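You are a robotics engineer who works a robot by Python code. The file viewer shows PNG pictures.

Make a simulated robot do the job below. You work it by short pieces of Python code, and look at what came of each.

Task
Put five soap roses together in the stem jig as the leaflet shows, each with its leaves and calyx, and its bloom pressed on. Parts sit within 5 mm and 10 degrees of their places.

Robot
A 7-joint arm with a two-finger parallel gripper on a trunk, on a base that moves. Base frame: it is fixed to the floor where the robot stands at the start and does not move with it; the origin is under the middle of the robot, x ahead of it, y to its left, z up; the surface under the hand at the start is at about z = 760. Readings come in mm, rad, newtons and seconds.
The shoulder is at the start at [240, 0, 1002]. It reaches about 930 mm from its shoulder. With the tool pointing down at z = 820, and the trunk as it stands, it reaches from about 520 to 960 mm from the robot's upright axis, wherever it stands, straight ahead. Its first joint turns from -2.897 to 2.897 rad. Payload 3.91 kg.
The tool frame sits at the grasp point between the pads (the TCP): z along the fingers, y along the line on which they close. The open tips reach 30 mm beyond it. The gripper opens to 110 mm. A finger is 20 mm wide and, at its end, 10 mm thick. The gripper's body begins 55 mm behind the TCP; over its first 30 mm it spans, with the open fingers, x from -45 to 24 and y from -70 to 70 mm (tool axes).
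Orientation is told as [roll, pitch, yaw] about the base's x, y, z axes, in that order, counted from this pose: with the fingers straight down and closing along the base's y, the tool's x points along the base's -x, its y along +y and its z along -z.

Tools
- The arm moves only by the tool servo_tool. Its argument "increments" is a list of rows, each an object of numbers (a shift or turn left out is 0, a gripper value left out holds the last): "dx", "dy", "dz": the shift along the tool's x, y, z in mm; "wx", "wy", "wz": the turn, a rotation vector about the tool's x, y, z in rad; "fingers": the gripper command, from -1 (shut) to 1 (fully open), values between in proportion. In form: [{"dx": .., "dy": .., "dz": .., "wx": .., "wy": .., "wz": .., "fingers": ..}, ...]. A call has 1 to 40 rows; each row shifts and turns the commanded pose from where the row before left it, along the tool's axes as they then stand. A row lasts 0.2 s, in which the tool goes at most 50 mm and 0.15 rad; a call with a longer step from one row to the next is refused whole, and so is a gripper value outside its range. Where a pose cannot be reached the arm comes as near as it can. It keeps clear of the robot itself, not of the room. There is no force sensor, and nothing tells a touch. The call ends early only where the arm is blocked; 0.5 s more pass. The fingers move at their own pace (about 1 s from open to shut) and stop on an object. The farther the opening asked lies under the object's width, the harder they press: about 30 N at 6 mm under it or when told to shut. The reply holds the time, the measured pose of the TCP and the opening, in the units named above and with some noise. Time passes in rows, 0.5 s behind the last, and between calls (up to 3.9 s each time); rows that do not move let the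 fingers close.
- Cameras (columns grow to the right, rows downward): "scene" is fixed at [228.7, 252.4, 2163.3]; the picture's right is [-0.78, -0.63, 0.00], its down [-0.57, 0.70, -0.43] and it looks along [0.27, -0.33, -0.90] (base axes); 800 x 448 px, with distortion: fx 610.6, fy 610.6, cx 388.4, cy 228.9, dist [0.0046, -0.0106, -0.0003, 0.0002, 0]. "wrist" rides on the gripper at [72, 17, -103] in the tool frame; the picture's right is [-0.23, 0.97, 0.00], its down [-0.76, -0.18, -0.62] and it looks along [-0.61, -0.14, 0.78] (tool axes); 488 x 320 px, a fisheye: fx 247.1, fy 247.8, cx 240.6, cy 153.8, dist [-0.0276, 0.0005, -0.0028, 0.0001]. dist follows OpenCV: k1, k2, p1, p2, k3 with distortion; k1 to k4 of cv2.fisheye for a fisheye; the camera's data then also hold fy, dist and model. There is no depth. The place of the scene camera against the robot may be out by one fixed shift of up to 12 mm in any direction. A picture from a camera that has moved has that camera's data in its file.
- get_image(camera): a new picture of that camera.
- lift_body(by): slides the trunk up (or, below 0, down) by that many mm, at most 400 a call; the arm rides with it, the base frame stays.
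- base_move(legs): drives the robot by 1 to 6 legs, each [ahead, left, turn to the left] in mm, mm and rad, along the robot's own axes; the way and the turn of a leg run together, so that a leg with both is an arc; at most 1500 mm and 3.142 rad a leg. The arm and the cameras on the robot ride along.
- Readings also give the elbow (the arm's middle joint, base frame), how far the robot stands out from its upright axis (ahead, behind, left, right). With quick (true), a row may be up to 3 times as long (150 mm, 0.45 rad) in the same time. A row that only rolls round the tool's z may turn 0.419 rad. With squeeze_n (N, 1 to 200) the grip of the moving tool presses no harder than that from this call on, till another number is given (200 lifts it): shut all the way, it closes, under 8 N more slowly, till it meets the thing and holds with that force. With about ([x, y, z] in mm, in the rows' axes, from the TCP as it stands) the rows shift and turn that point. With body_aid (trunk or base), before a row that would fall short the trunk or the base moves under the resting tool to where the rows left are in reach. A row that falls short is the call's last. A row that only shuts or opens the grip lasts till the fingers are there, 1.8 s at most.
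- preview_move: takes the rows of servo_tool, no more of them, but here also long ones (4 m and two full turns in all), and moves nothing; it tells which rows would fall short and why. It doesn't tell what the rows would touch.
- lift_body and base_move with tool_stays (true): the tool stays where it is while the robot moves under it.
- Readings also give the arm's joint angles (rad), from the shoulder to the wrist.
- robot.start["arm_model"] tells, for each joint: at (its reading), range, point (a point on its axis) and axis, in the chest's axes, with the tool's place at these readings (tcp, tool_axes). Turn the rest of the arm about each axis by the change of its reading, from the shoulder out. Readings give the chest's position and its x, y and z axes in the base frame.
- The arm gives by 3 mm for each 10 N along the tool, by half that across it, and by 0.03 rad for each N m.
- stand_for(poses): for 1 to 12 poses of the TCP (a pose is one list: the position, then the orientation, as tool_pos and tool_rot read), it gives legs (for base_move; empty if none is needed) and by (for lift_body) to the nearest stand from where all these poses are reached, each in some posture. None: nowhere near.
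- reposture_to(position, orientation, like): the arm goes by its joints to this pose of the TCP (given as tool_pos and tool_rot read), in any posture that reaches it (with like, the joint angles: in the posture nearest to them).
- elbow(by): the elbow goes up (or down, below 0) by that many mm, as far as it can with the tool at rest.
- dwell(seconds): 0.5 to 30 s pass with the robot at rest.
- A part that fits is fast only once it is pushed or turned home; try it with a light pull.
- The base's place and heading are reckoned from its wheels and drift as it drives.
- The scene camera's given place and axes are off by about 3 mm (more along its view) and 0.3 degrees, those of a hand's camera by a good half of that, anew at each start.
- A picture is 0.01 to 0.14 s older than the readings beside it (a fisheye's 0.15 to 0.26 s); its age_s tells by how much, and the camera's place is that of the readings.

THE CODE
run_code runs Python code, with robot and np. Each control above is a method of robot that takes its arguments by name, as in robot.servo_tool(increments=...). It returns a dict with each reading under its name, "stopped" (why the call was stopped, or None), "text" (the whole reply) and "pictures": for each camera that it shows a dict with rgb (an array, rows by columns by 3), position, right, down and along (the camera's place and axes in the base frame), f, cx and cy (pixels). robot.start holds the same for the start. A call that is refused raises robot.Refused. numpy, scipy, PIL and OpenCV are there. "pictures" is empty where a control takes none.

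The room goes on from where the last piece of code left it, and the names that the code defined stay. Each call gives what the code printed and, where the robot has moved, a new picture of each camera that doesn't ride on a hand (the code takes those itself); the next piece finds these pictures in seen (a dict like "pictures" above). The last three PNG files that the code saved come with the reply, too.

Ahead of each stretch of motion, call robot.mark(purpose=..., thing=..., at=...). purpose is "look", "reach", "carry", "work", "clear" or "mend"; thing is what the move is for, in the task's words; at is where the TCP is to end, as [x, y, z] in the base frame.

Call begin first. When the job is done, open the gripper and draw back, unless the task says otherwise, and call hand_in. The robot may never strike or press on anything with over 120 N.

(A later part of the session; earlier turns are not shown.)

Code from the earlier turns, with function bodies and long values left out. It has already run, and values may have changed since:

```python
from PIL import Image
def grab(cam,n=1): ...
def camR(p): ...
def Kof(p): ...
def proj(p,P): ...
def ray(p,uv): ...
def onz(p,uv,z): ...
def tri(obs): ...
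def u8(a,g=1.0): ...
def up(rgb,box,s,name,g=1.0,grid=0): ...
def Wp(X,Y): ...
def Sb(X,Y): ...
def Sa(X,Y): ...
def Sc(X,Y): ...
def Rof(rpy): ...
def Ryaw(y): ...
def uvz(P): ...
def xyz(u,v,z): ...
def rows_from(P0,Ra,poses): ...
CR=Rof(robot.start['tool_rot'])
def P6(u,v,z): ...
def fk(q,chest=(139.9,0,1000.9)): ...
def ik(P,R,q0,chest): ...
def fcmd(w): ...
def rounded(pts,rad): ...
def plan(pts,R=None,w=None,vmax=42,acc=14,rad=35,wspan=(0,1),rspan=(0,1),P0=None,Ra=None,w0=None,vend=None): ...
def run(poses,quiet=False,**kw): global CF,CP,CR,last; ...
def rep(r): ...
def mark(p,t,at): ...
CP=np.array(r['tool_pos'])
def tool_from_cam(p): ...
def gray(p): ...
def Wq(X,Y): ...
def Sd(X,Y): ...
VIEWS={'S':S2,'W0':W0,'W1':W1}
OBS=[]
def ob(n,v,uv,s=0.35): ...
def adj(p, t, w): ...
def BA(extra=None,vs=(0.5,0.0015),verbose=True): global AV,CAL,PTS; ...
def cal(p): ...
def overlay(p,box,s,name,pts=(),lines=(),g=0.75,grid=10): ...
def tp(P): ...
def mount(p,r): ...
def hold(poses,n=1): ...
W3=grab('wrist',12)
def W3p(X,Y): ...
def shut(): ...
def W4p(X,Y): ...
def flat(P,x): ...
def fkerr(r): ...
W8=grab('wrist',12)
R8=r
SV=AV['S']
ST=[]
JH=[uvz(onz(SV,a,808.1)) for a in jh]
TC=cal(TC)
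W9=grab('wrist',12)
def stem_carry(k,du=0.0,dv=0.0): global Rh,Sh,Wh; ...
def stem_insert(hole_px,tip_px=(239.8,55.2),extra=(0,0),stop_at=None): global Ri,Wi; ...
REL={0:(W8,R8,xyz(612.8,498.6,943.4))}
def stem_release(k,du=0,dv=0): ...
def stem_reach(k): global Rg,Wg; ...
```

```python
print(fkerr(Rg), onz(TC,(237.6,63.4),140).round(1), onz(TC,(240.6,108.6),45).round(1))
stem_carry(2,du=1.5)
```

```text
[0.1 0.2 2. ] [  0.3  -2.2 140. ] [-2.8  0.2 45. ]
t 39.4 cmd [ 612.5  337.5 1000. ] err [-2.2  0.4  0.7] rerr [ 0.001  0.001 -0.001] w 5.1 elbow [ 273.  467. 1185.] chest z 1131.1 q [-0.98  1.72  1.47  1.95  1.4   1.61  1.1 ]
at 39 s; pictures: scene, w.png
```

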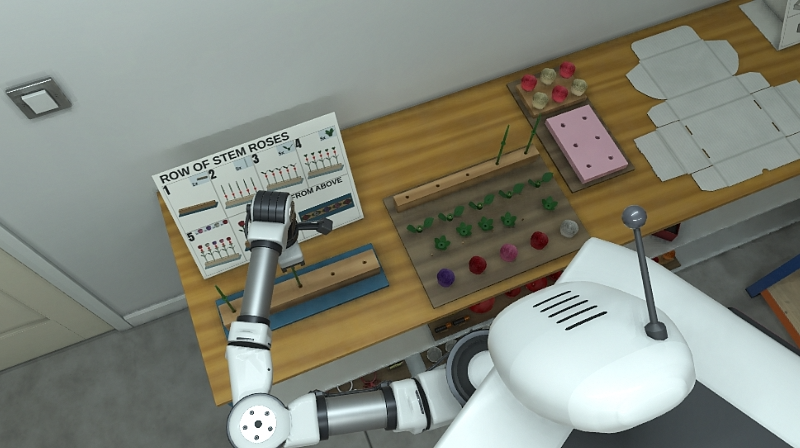

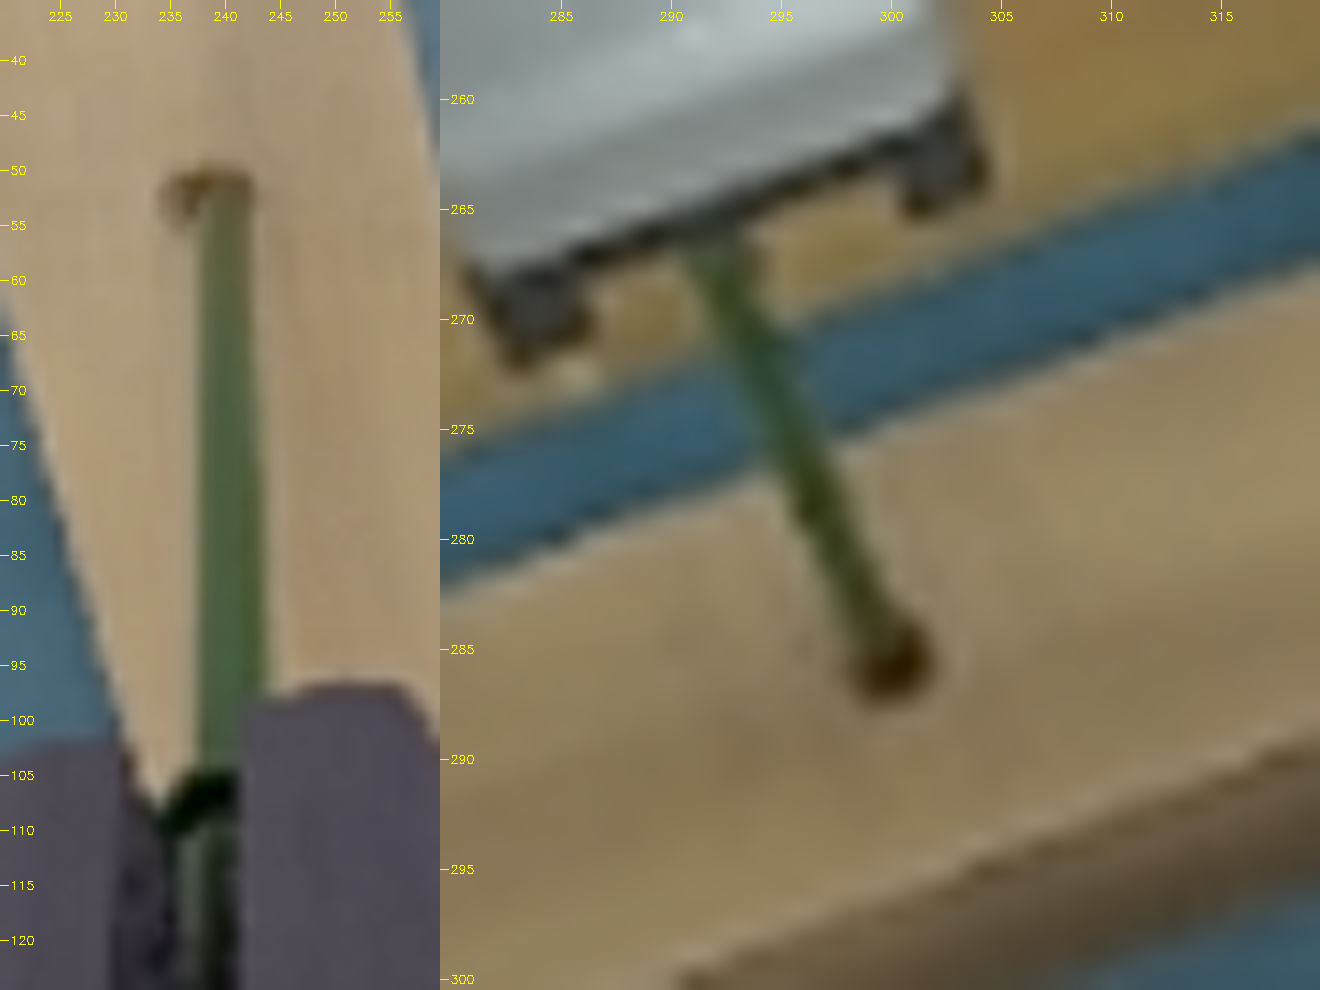

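```python
stem_insert((238.2,53.2),tip_px=(239.8,54.8),extra=(-0.3,-0.4),stop_at=941)
```

```text
corr [2.31 1.16 0.  ] fkerr [-1.2  0.1  0.9]
t 41.4 cmd [614.5 338.2 941. ] err [-0.8 -1.3  3.3] rerr [ 0.002  0.002 -0.001] w 5.1 elbow [ 278.  470. 1156.] chest z 1128.1 q [-0.98  1.65  1.57  1.96  1.49  1.54  1.1 ] 
[-3.  -1.3  3.9]
at 41 s; pictures: scene, w.png
```

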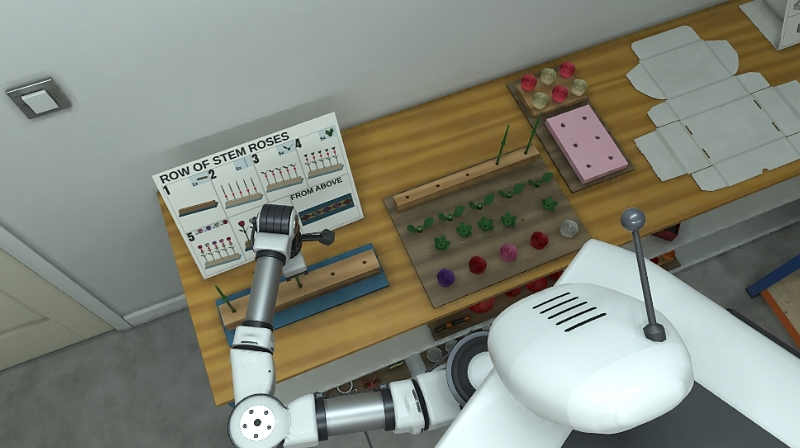

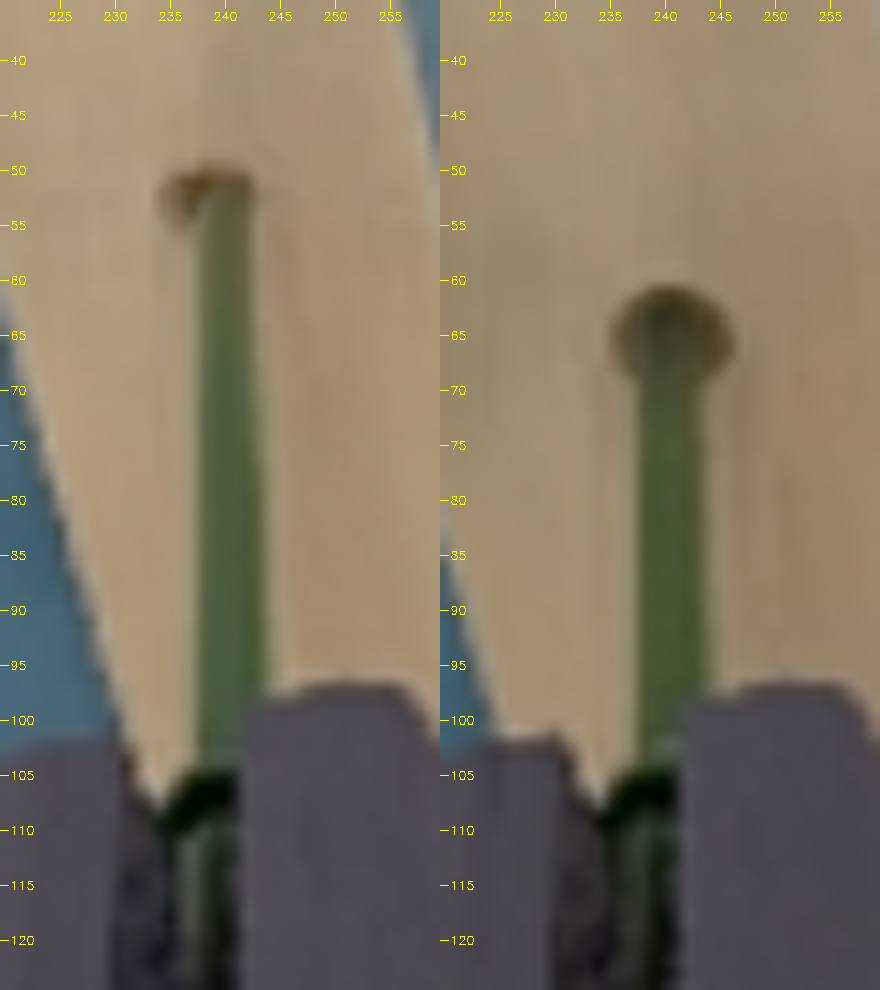

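```python
ST[3]=np.array([744.8,-239.3,0]); ST[4]=np.array([744.8,-323.0,0])
stem_release(2,du=-0.3,dv=-0.5); stem_reach(3); print(fkerr(Rg))
```

```text
t 42.2 cmd [614.2 337.7 943. ] err [-1.1 -0.6  0.4] rerr [ 0.002  0.002 -0.001] w 23.8 elbow [ 276.  468. 1155.] chest z 1127.9 q [-0.98  1.65  1.57  1.96  1.5   1.54  1.1 ] 
t 46.8 cmd [ 744.9 -240.3  940. ] err [-1.3  0.4  3.1] rerr [0.003 0.001 0.   ] w 23.8 elbow [ 568.   74. 1168.] chest z 1128.0 q [0.53 1.7  1.72 1.15 1.39 1.49 0.42] 
[-1.9 -1.3  3.2]
at 47 s; pictures: scene, w.png
```

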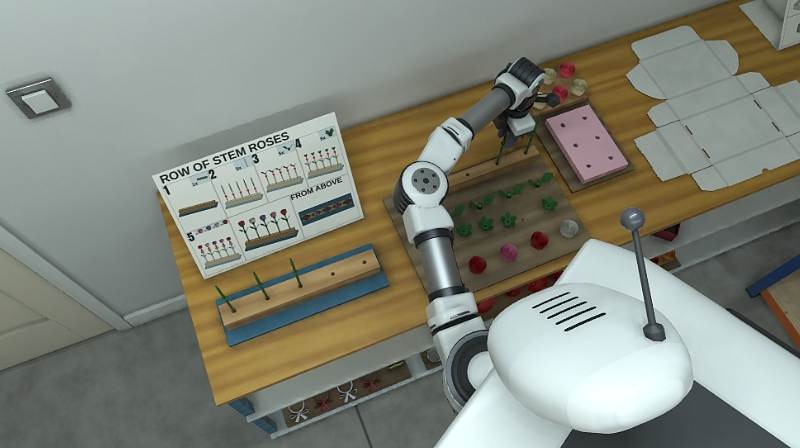

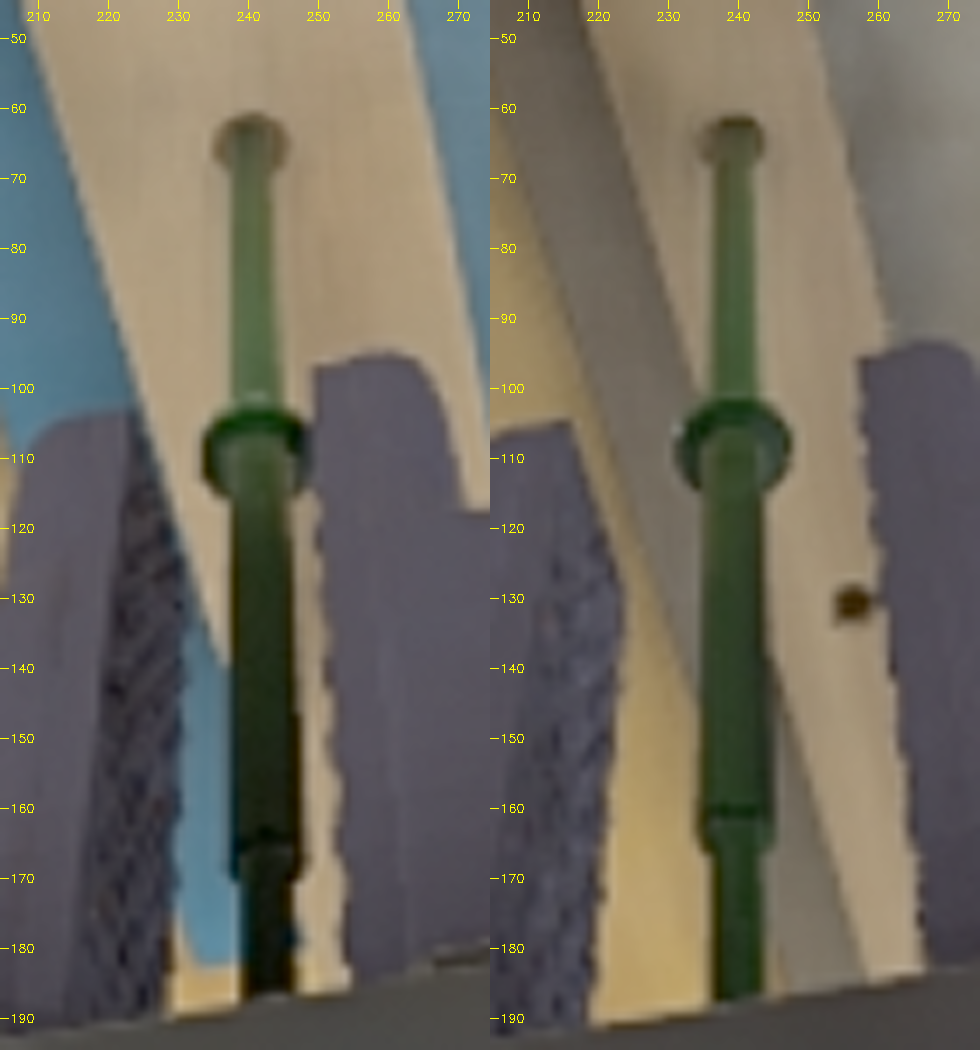

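```python
stem_carry(3,du=0.4,dv=1.5)
```

```text
t 51.5 cmd [ 613.2  257.  1000. ] err [-1.2  0.2  1.2] rerr [ 0.003  0.002 -0.002] w 5.0 elbow [ 312.  456. 1200.] chest z 1127.7 q [-0.88  1.76  1.47  2.05  1.36  1.57  0.89]
at 52 s; pictures: scene, w.png
```

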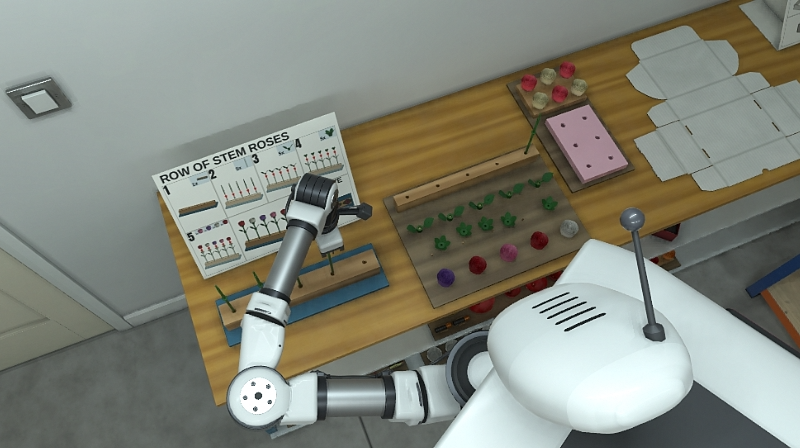

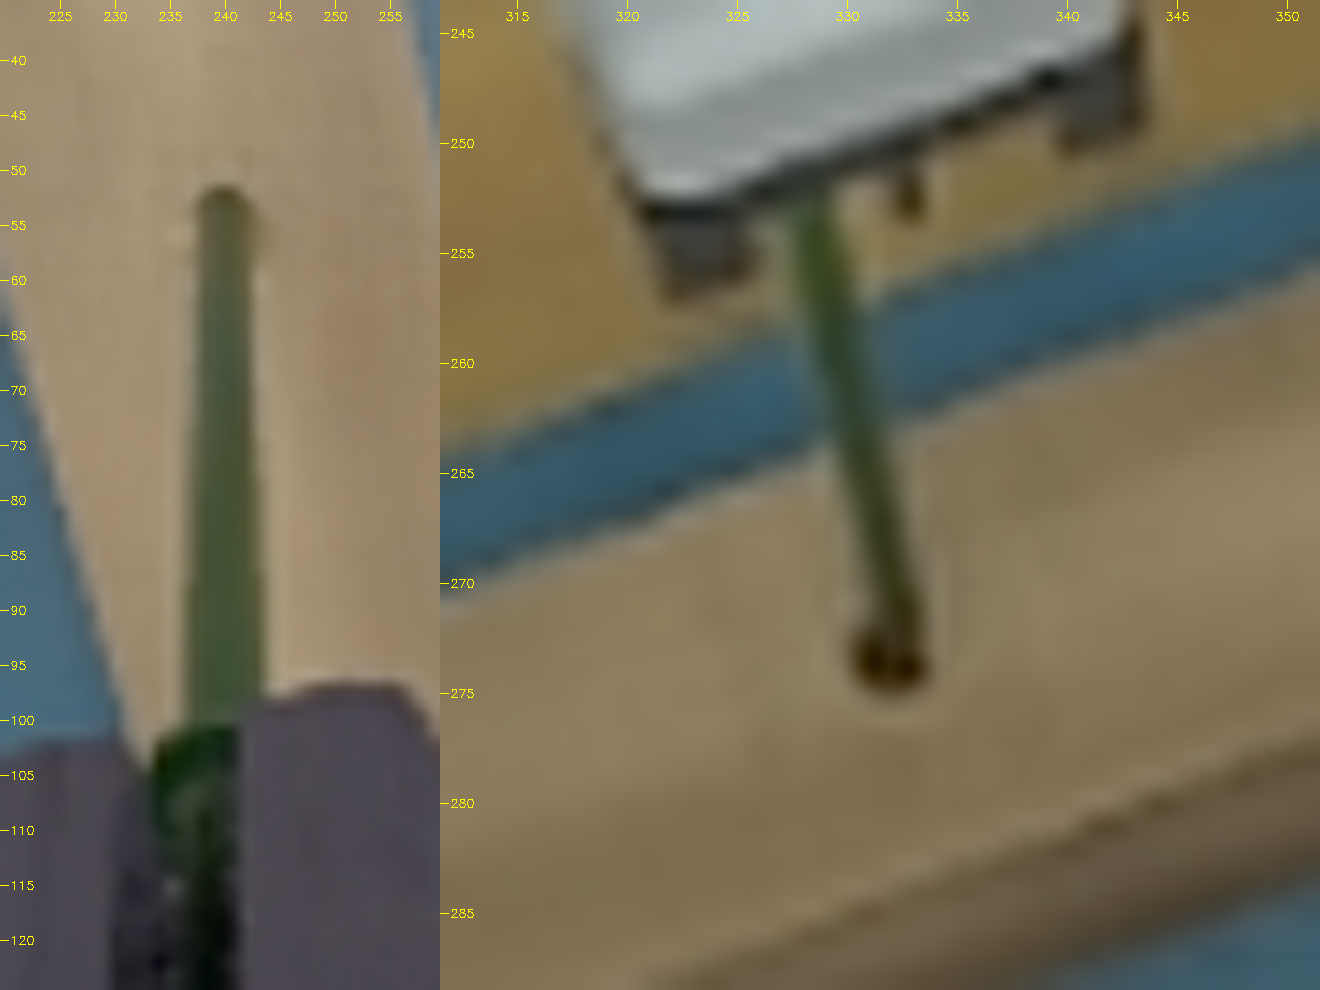

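```python
def stretch(rgb,box,s,ch=None,lo=2,hi=98,grid=5):
    x0,y0,x1,y1=box; a=rgb[y0:y1,x0:x1].astype(float)
    if ch is not None: a=np.repeat((a@np.array(ch,float))[...,None],3,2)
    l,h=np.percentile(a,lo),np.percentile(a,hi); full=np.zeros_like(rgb,dtype=float); full[y0:y1,x0:x1]=(a-l)/(h-l)*255
    return up(full,box,s,None,grid=grid)
Image.fromarray(np.hstack([stretch(Wh['rgb'],(228,42,252,68),24,ch=(1,1,1),lo=25),stretch(Wh['rgb'],(228,42,252,68),24,ch=(1,-1,0))])).save('w.png')
print(proj(cal(Wh),xyz(*JH[3])))
```

```text
[239.75198619  53.49881859]
at 52 s; pictures: w.png
```

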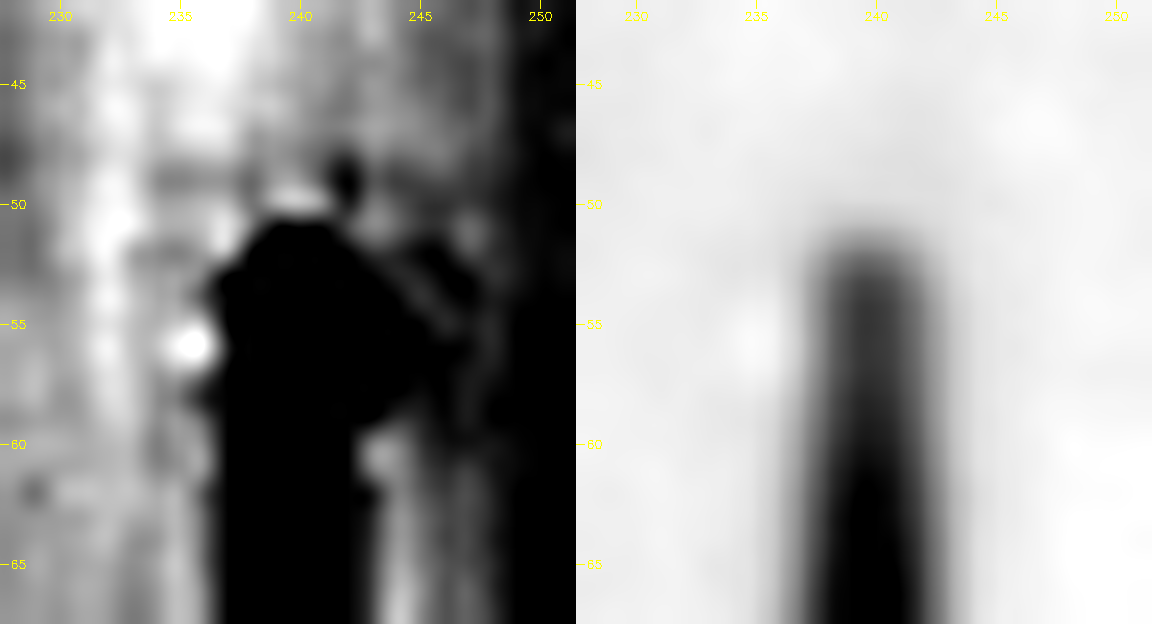

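```python
print(uvz(onz(SV,(333.1,273.8),808.1)).round(1),JH[3].round(1))
stem_insert((239.8,54.4),tip_px=(239.7,54.4),stop_at=941.5)
```

```text
[612.3 257.8 808.1] [613.8 259.5 808.1]
corr [0.81 3.78 0.  ] fkerr [-2.7 -0.9  1.7]
t 53.4 cmd [614.  260.7 941.5] err [-0.8  0.2  3.6] rerr [-0.    -0.002 -0.002] w 5.0 elbow [ 310.  461. 1175.] chest z 1127.9 q [-0.88  1.7   1.58  2.07  1.47  1.5   0.89] 
[-2.5 -0.9  4.2]
at 53 s; pictures: scene, w.png
```

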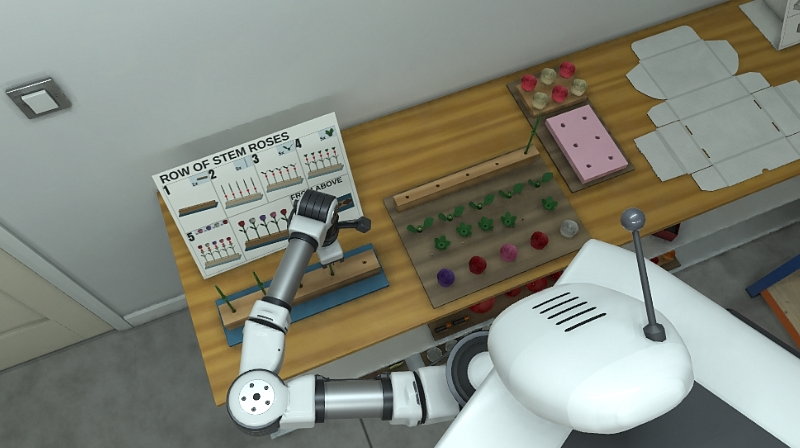

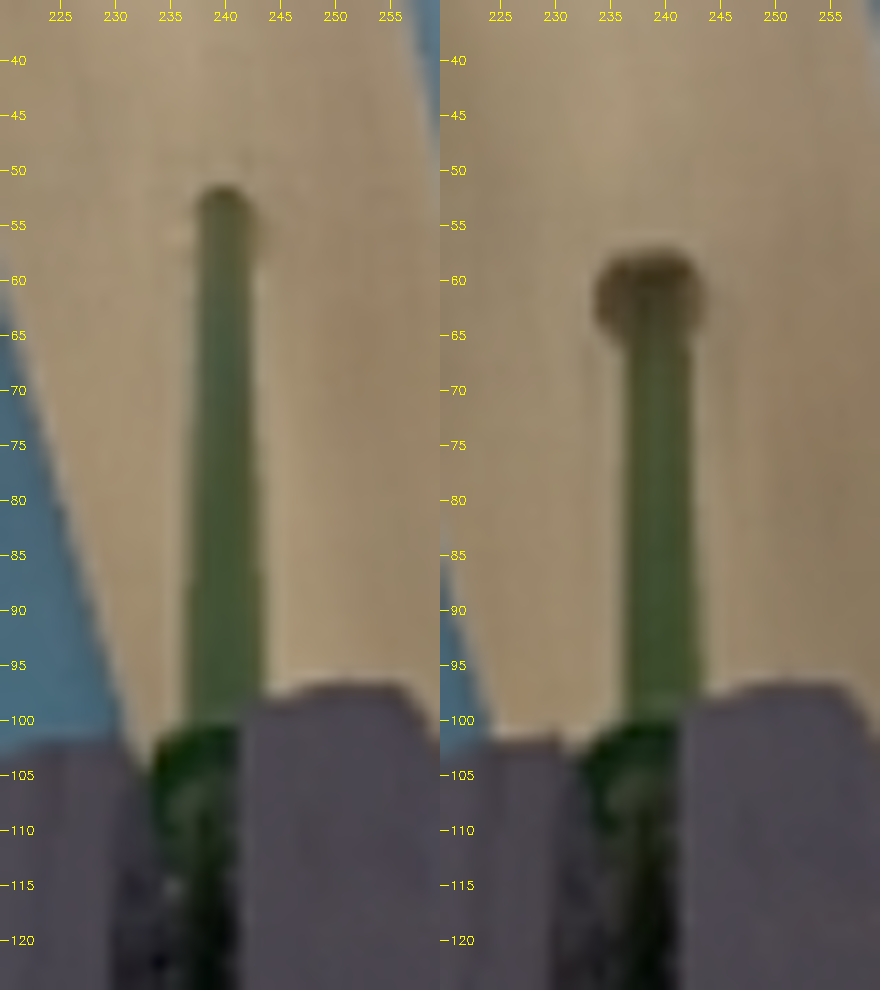

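```python
ST[4]=np.array([745.8,-322.0,0])
stem_release(3,du=0.7,dv=-1.5); stem_reach(4); print(fkerr(Rg))
```

```text
t 54.1 cmd [614.7 259.2 943. ] err [-1.9  1.6  0. ] rerr [-0.     0.    -0.002] w 23.9 elbow [ 311.  460. 1168.] chest z 1127.6 q [-0.87  1.7   1.58  2.07  1.47  1.5   0.89] 
t 58.9 cmd [ 745.9 -323.   940. ] err [0.1 2.4 1.3] rerr [-0.    -0.002 -0.002] w 23.9 elbow [ 546.  -23. 1156.] chest z 1127.7 q [0.8  1.67 1.74 0.8  1.38 1.52 0.5 ] 
[-2.4  1.1  2.3]
at 59 s; pictures: scene, w.png
```

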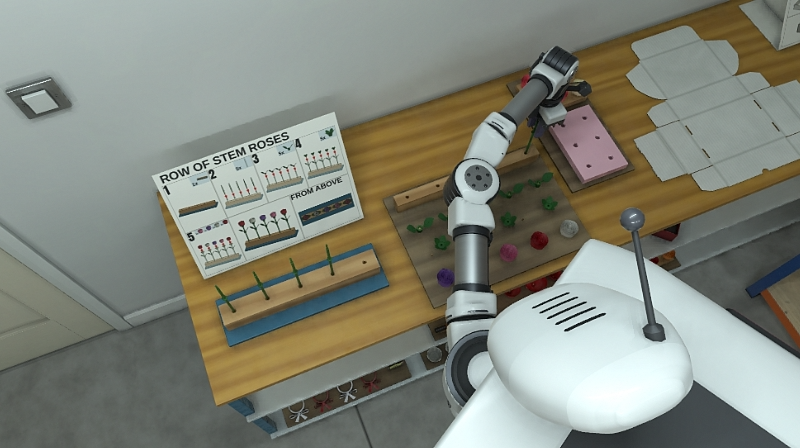

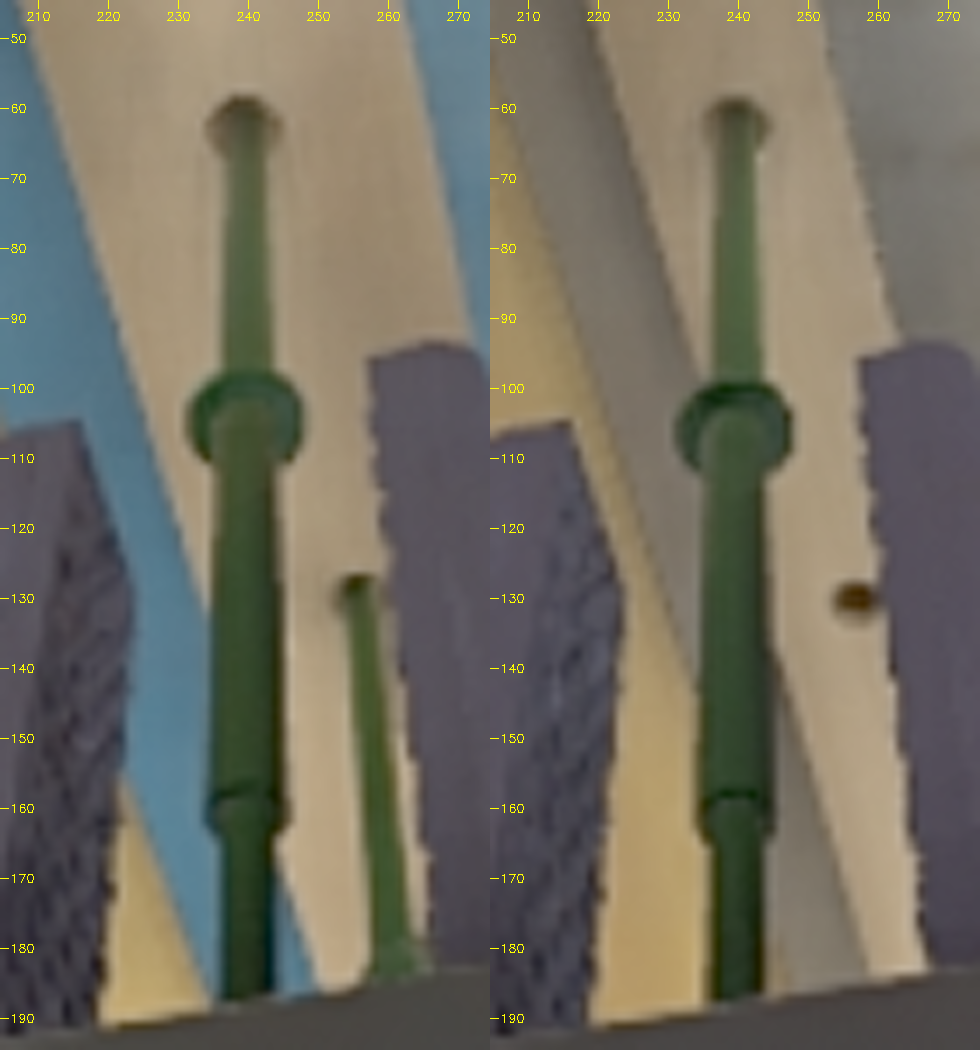

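```python
S4stems=grab('scene',16)
stem_carry(4)
```

```text
t 63.7 cmd [ 612.9  176.5 1000. ] err [-0.6  0.   2.7] rerr [-0.002 -0.002 -0.002] w 4.9 elbow [ 358.  432. 1213.] chest z 1127.7 q [-0.73  1.81  1.48  2.12  1.32  1.52  0.68]
at 64 s; pictures: scene, w.png
```

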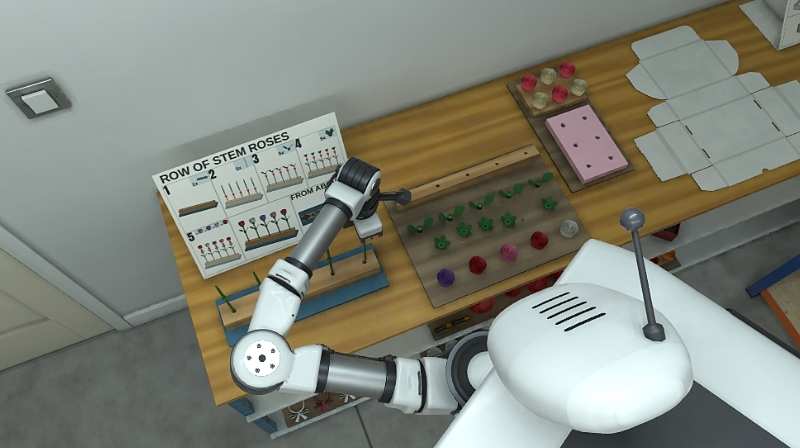

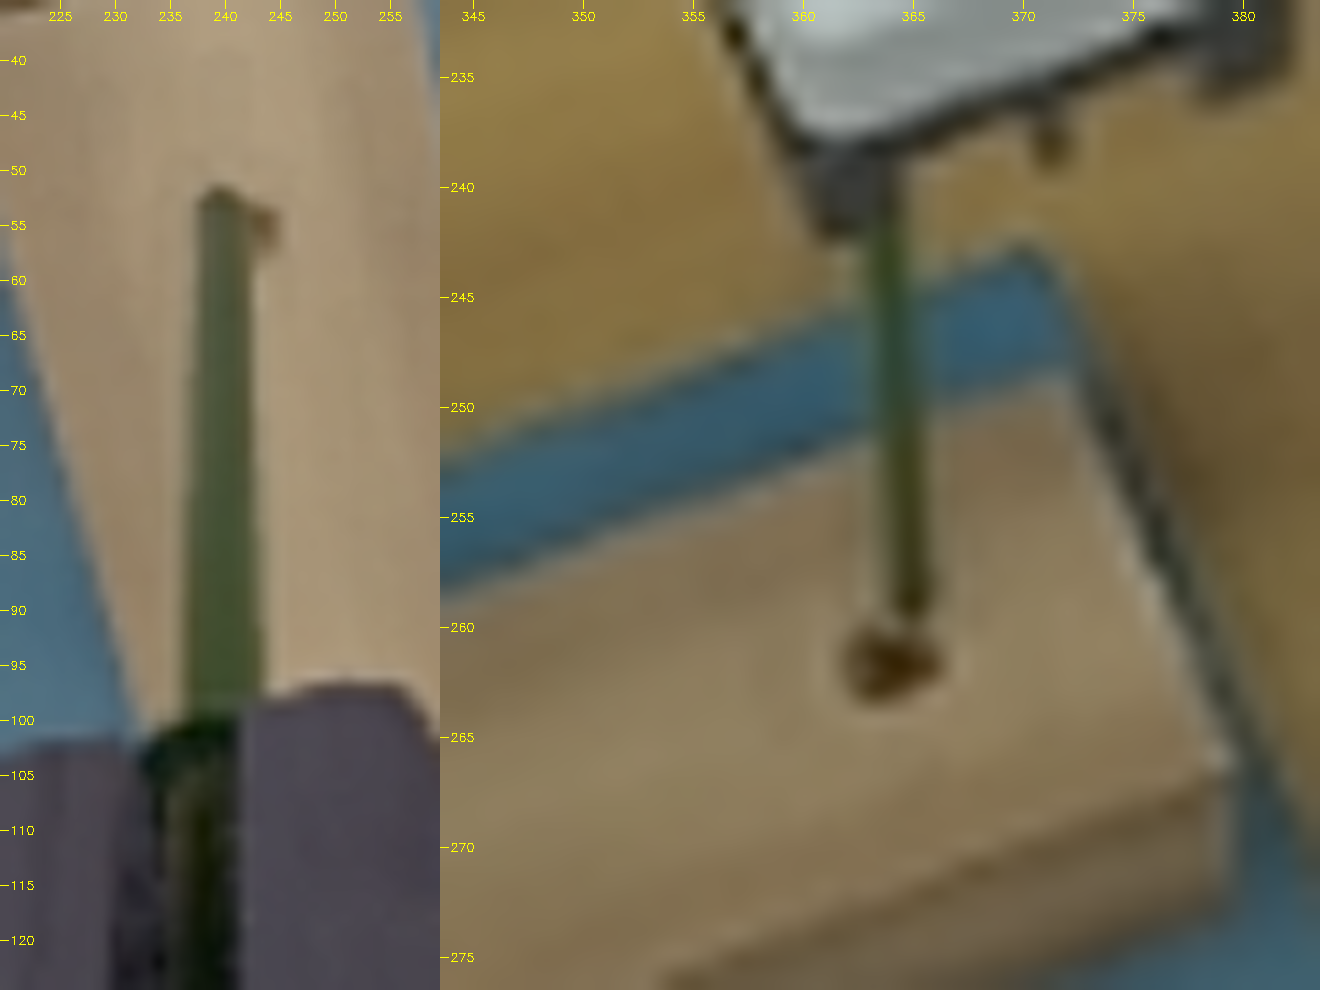

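```python
print(uvz(onz(SV,(365.05,261.7),808.1)).round(1),JH[4].round(1),proj(cal(Wh),xyz(*JH[4])))
stem_insert((240.6,53.5),tip_px=(239.6,54.4),stop_at=940.5)
```

```text
[612.7 176.4 808.1] [613.5 179.  808.1] [240.33675916  51.7901434 ]
corr [-0.43  3.28  0.  ] fkerr [-2.4 -1.5  2.7]
t 65.6 cmd [612.4 179.7 940.5] err [-0.4 -0.8  4. ] rerr [-0.    -0.003 -0.002] w 4.9 elbow [ 363.  438. 1188.] chest z 1128.0 q [-0.72  1.74  1.6   2.14  1.44  1.45  0.67] 
[-1.7 -1.5  4.4]
at 66 s; pictures: scene, w.png
```

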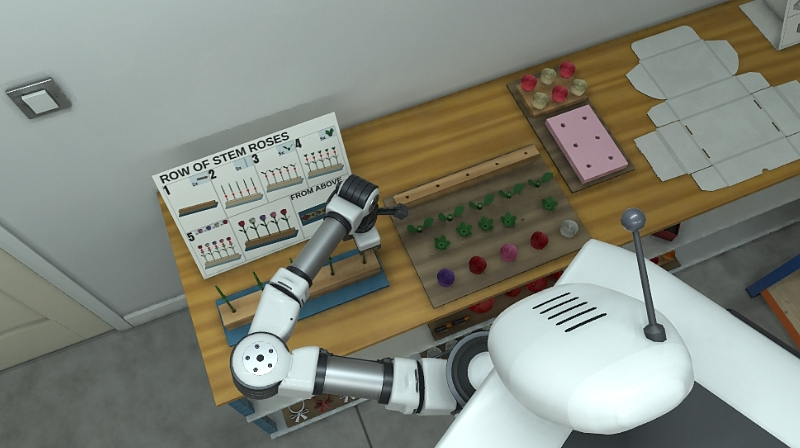

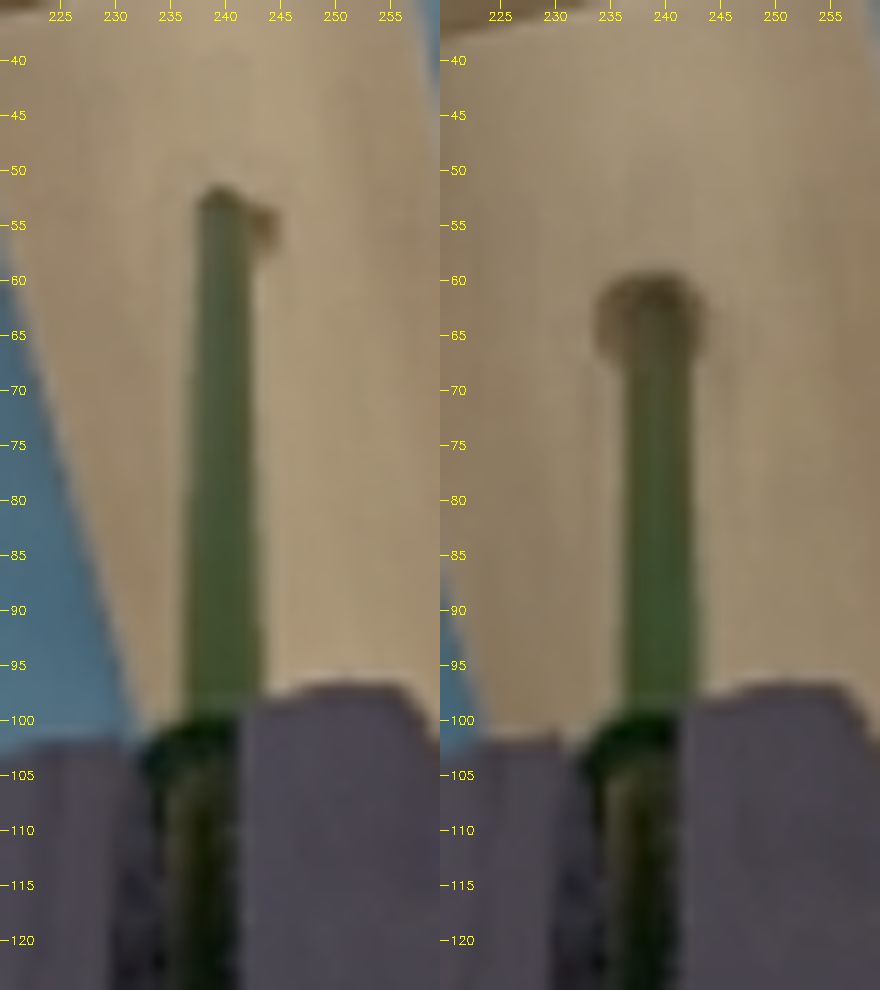

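```python
ims=[]
for p,c in ((W3,xyz(661.2,12.2,772)),(W9,xyz(662.9,-72.4,772)),(Wg,xyz(666,-326,772))):
    uv=proj(cal(p),c).round().astype(int); print(uv)
    ims.append(up(p['rgb'],(uv[0]-25,0,uv[0]+25,90),10,None,g=0.7,grid=5))
Image.fromarray(np.hstack(ims)).save('w.png')
uv=proj(cal(W9),xyz(661.2,12.2,772)).round().astype(int); print(uv)
Image.fromarray(np.hstack([up(p['rgb'],(290,0,380,150),6,None,g=0.7,grid=10) for p in (W9,Wg)])).save('a.png')
```

```text
[309  42]
[309  42]
[310  39]
[317 106]
at 66 s; pictures: w.png, a.png
```

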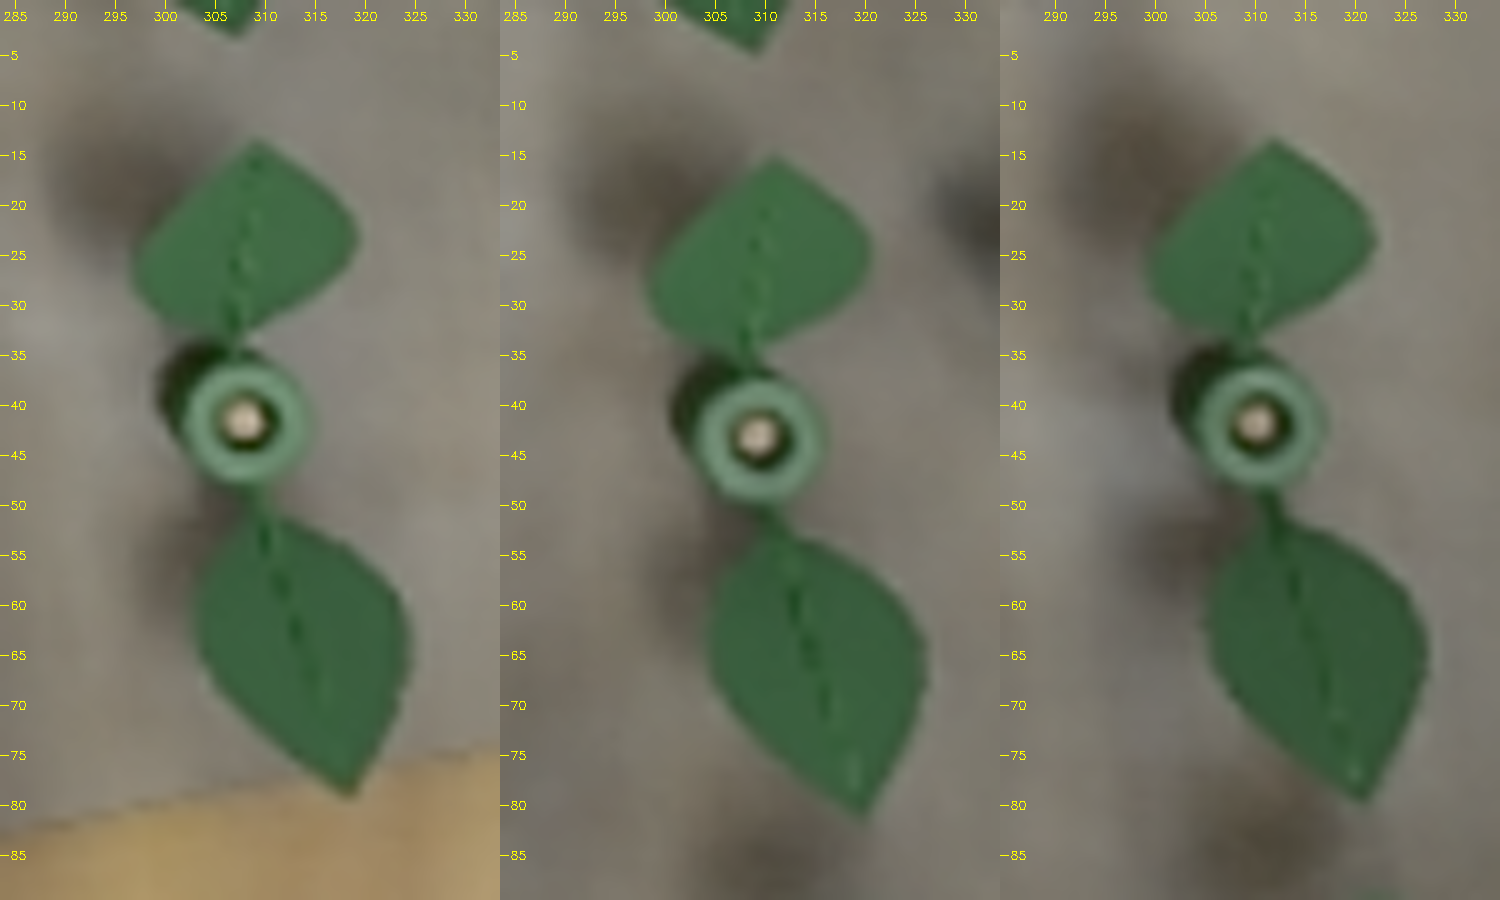

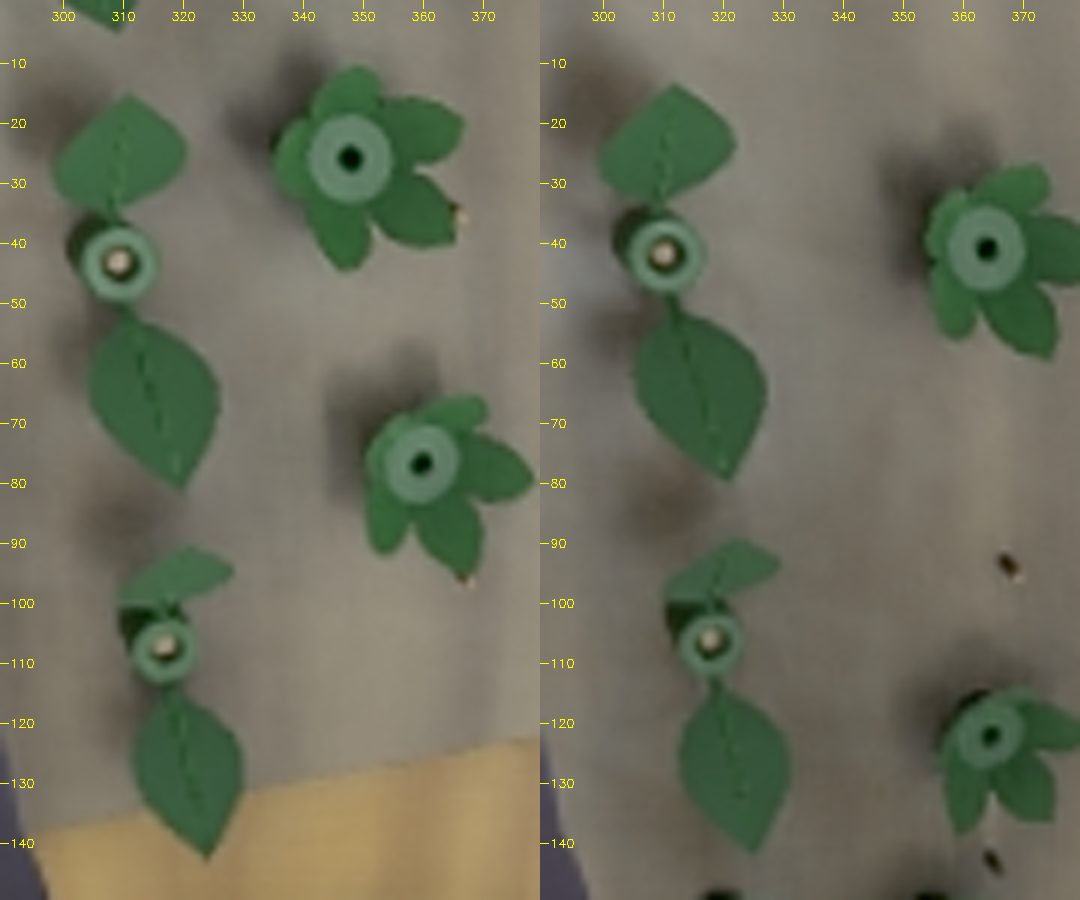

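```python
Wg5=Wg
VIEWS['W9']=W9; VIEWS['Wg5']=Wg5
def A1(X,Y): return (284+X/10-.5,Y/10-.5)
def A2(X,Y): return (284+(X-500)/10-.5,Y/10-.5)
def A3(X,Y): return (285+(X-1000)/10-.5,Y/10-.5)
def B1(X,Y): return (290+X/6-.5,Y/6-.5)
def B2(X,Y): return (290+(X-540)/6-.5,Y/6-.5)
ob('lf2','W9',A2(758,436)); ob('lf1','W9',B1(165,646)); ob('lf5','Wg5',A3(1256,423)); ob('lf4','Wg5',B2(710,639)); ob('lf5','S',Sd(1071,547))
ob('rh2','W9',(239,64.2)); ob('rh1','W9',(256.3,131)); ob('rh5','Wg5',(239.8,62.7)); ob('rh4','Wg5',(256.7,130.2))
ob('l1top','W3',A1(246,425)); ob('l1top','W9',B1(165,651)); ob('l1top','W1',Wq(763,216))
ob('l1L','W3',A1(350,800),.5); ob('l1L','W9',B1(207,863),.5); ob('l1L','W1',Wq(828,433),.5); ob('l1L','W0',Wp(1082,715),.5)
ob('l1R','W3',A1(257,139),.5); ob('l1R','W1',Wq(758,38),.5); ob('l1R','S',Sd(342,791),.6); ob('l1R','W9',B1(190,545),.7)
ob('cal2','W9',B1(351,158)); ob('cal1','W9',B1(422,463)); ob('cal5','Wg5',B2(987,249)); ob('cal4','Wg5',B2(991,735))
BA(extra=flat,vs=(0.8,0.002),verbose=False)
for k in ['jh1','jh5','rh1','rh2','rh4','rh5','top1','lf1','lf2','lf3','lf4','lf5','l1top','l1L','l1R','cal1','cal2','cal3','cal4','cal5','matNL']: print(k,uvz(PTS[k]).round(1),{o[1]:tuple((proj(AV[o[1]],PTS[k])-o[2]).round(1).tolist()) for o in OBS if o[0]==k})
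print(CAL.round(2))
for z in (761,762,764): print(z,proj(AV['W3'],np.r_[PTS['l1top'][:2],z]),A1(210,390))
```

```text
jh1 [613.1 501.6 809.3] {'S': (-0.2, -0.2), 'W4': (0.1, -0.1)}
jh5 [613.  179.5 809.4] {'S': (0.0, 0.1), 'W1': (-0.0, 0.0), 'W2': (-0.1, 0.0)}
rh1 [741.9  14.2 801.7] {'W0': (-0.2, -0.2), 'S': (0.1, 0.3), 'W1': (0.2, -0.1), 'W3': (-0.3, -0.0), 'W2': (0.1, -0.1), 'W9': (0.0, 0.2)}
rh2 [742.7 -70.2 803. ] {'W0': (0.0, 0.1), 'S': (-0.0, 0.0), 'W9': (0.0, -0.0)}
rh4 [ 745.3 -239.1  803.7] {'W0': (0.2, 0.3), 'S': (-0.0, -0.1), 'Wg5': (0.1, -0.1)}
rh5 [ 745.8 -322.6  803.7] {'S': (0.0, 0.0), 'Wg5': (-0.0, 0.0)}
top1 [740.8  15.1 975. ] {'W1': (-0.1, 0.0), 'S': (-0.1, -0.0), 'W2': (0.1, -0.0)}
lf1 [661.   13.3 773.1] {'W0': (0.3, 0.2), 'S': (0.1, -0.0), 'W1': (-0.1, -0.0), 'W3': (0.3, 0.1), 'W2': (-0.4, 0.1), 'W9': (-0.1, -0.4)}
lf2 [662.1 -71.  773.4] {'W0': (0.2, -0.0), 'S': (0.1, -0.1), 'W9': (-0.1, -0.0)}
lf3 [ 664.1 -155.7  771.8] {'W0': (0.0, -0.1), 'S': (-0.0, -0.1)}
lf4 [ 664.2 -239.7  775. ] {'W0': (0.1, 0.0), 'S': (-0.1, -0.1), 'Wg5': (0.1, -0.1)}
lf5 [ 665.3 -323.7  774.7] {'Wg5': (-0.0, 0.0), 'S': (0.0, 0.0)}
l1top [661.7  12.9 776.6] {'W3': (0.0, -0.0), 'W9': (0.1, -0.0), 'W1': (-0.2, 0.1)}
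l1L [660.9  50.1 801.9] {'W3': (0.2, 0.2), 'W9': (0.2, -0.3), 'W1': (-0.4, 0.1), 'W0': (-0.1, 0.1)}
l1R [661.9 -23.9 802.9] {'W3': (0.3, -0.2), 'W1': (-0.2, 0.3), 'S': (0.1, 0.0), 'W9': (-0.3, 0.0)}
cal1 [599.7 -19.3 772.4] {'W0': (-0.6, 0.0), 'S': (0.1, 0.3), 'W1': (-0.2, 0.1), 'W9': (0.1, 0.3)}
cal2 [612.3 -86.5 772.9] {'W0': (-0.0, -0.0), 'S': (-0.0, -0.0), 'W9': (0.0, 0.0)}
cal3 [ 605.8 -143.2  773.5] {'W0': (-0.0, 0.1), 'S': (0.0, 0.1)}
cal4 [ 595.5 -201.4  773.7] {'W0': (-0.1, -0.2), 'S': (-0.1, -0.2), 'Wg5': (-0.0, 0.1)}
cal5 [ 597.4 -318.   774.8] {'W0': (0.2, -0.1), 'S': (0.0, -0.3), 'Wg5': (0.0, -0.1)}
matNL [459.2  60.4 762.3] {'W0': (-0.3, -0.2), 'W1': (0.2, 0.3), 'S': (-0.2, -0.2)}
[-0.96  1.64  1.4  -0.47 -1.   -1.96  0.33 -0.61 -0.62  0.19  0.9   0.31]
761 [304.76749703  39.07561689] (304.5, 38.5)
762 [304.97435328  39.25209245] (304.5, 38.5)
764 [305.3918247  39.6086807] (304.5, 38.5)
at 66 s; pictures: none, as the robot has not moved
```

```python
SV=AV['S']
stem_release(4,du=0.6,dv=-0.5)
LF=[np.array(a) for a in [(661.3,13.1),(662.3,-71),(663.5,-155.4),(664.3,-239.6),(665.3,-323.8)]]
c=uvz(CP); u,v=LF[0][0]+.3,LF[0][1]
mark('reach','leaves',xyz(u,v,795))
r=run(hold(plan([xyz(c[0],c[1],1030),xyz(u,v,1010),xyz(u,v,830)],rad=[18,110],vmax=46,acc=10,vend=8,w=27,wspan=(0.3,0.5)),1))
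WL=grab('wrist',10); RL=r; SL=grab('scene',16); print(fkerr(r))
def armpts(r):
    P,R,pts=fk(np.array(r['joint angles']),np.array(r['chest position'])); return pts
def clearance(r,tops):
    pts=armpts(r); e,wr=pts[3],pts[5]; out=[]
    for T in tops:
        t=np.clip((T-e)@(wr-e)/((wr-e)@(wr-e)),0,1); out.append(np.linalg.norm(e+t*(wr-e)-T))
    return np.round(out)
TOPS=[xyz(j[0],j[1],978) for j in JH]
print('forearm axis to stem tops',clearance(r,TOPS))
overlay(cal(WL),(170,20,330,190),6,'w.png',pts=[PTS['l1top'],PTS['l1L'],PTS['l1R']],g=0.7);
```

```text
t 66.5 cmd [613.  179.2 943. ] err [-0.9 -0.4  1.3] rerr [-0.    -0.002 -0.002] w 23.6 elbow [ 363.  438. 1188.] chest z 1127.6 q [-0.72  1.74  1.6   2.14  1.44  1.45  0.67] 
t 69.6 cmd [661.6  13.1 830. ] err [-0.3  2.3  1.7] rerr [-0.     0.002  0.   ] w 27.1 elbow [ 505.  325. 1140.] chest z 1127.7 q [-0.2   1.64  1.86  1.92  1.6   1.28  0.36] 
[-1.3  0.3  3. ]
forearm axis to stem tops [266. 221. 181. 145. 111.]
at 70 s; pictures: scene, w.png
```

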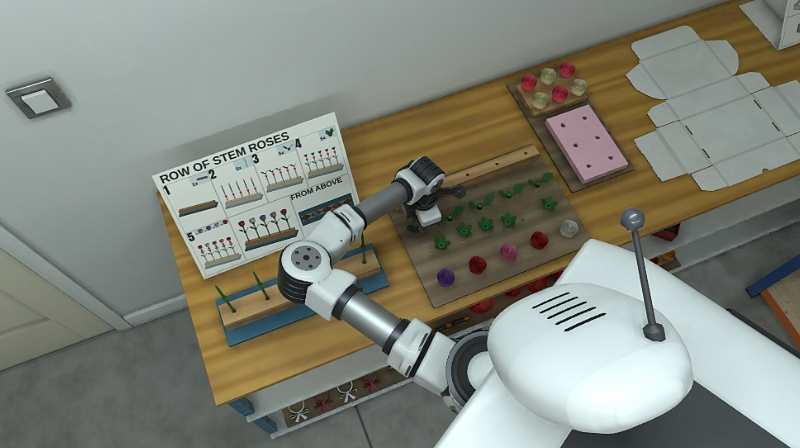

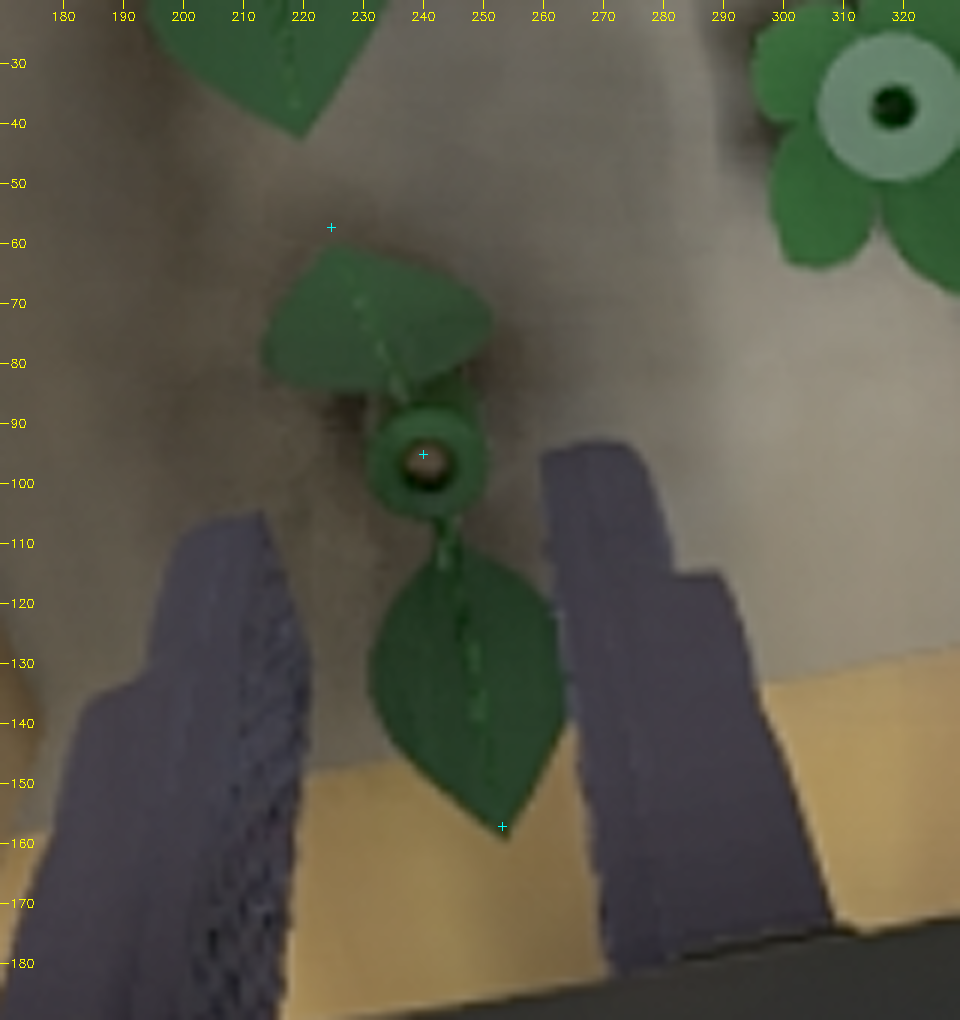

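```python
print('collar',onz(TC,(240.6,96.7),55.8).round(1))
for uv in [(213.3,104.5),(221.3,129),(259.7,95)]: print([onz(TC,uv,z).round(1) for z in (28,30,32)])
overlay(adj(SL,CAL[:3],CAL[3:6]/1000),(205,225,385,320),8,'a.png',pts=TOPS+[xyz(j[0],j[1],899.5) for j in JH]+[xyz(*j) for j in JH],g=0.8);
for k in range(5):
    p,r,cp=REL[k]; print(k,uvz(cp).round(1),uvz(r['tool_pos']).round(1))
Image.fromarray(np.hstack([up(REL[k][0]['rgb'],(226,50,256,192),8,None,g=0.55,grid=10) for k in range(5)])).save('w.png')
```

```text
collar [ 1.   1.1 55.8]
[array([ 12.6, -13.1,  28. ]), array([ 11.7, -13.5,  30. ]), array([ 10.7, -14. ,  32. ])]
[array([ -5.4, -13.1,  28. ]), array([ -6.6, -13.6,  30. ]), array([ -7.8, -14. ,  32. ])]
[array([12.4, 15.2, 28. ]), array([11.4, 15.2, 30. ]), array([10.5, 15.1, 32. ])]
0 [612.8 498.6 943.4] [612.  499.6 945.1]
1 [612.7 419.1 943. ] [613.4 419.  944.7]
2 [614.2 337.7 943. ] [613.1 337.2 943.4]
3 [614.7 259.2 943. ] [612.8 260.9 943. ]
4 [613.  179.2 943. ] [612.1 178.9 944.3]
at 70 s; pictures: a.png, w.png
```

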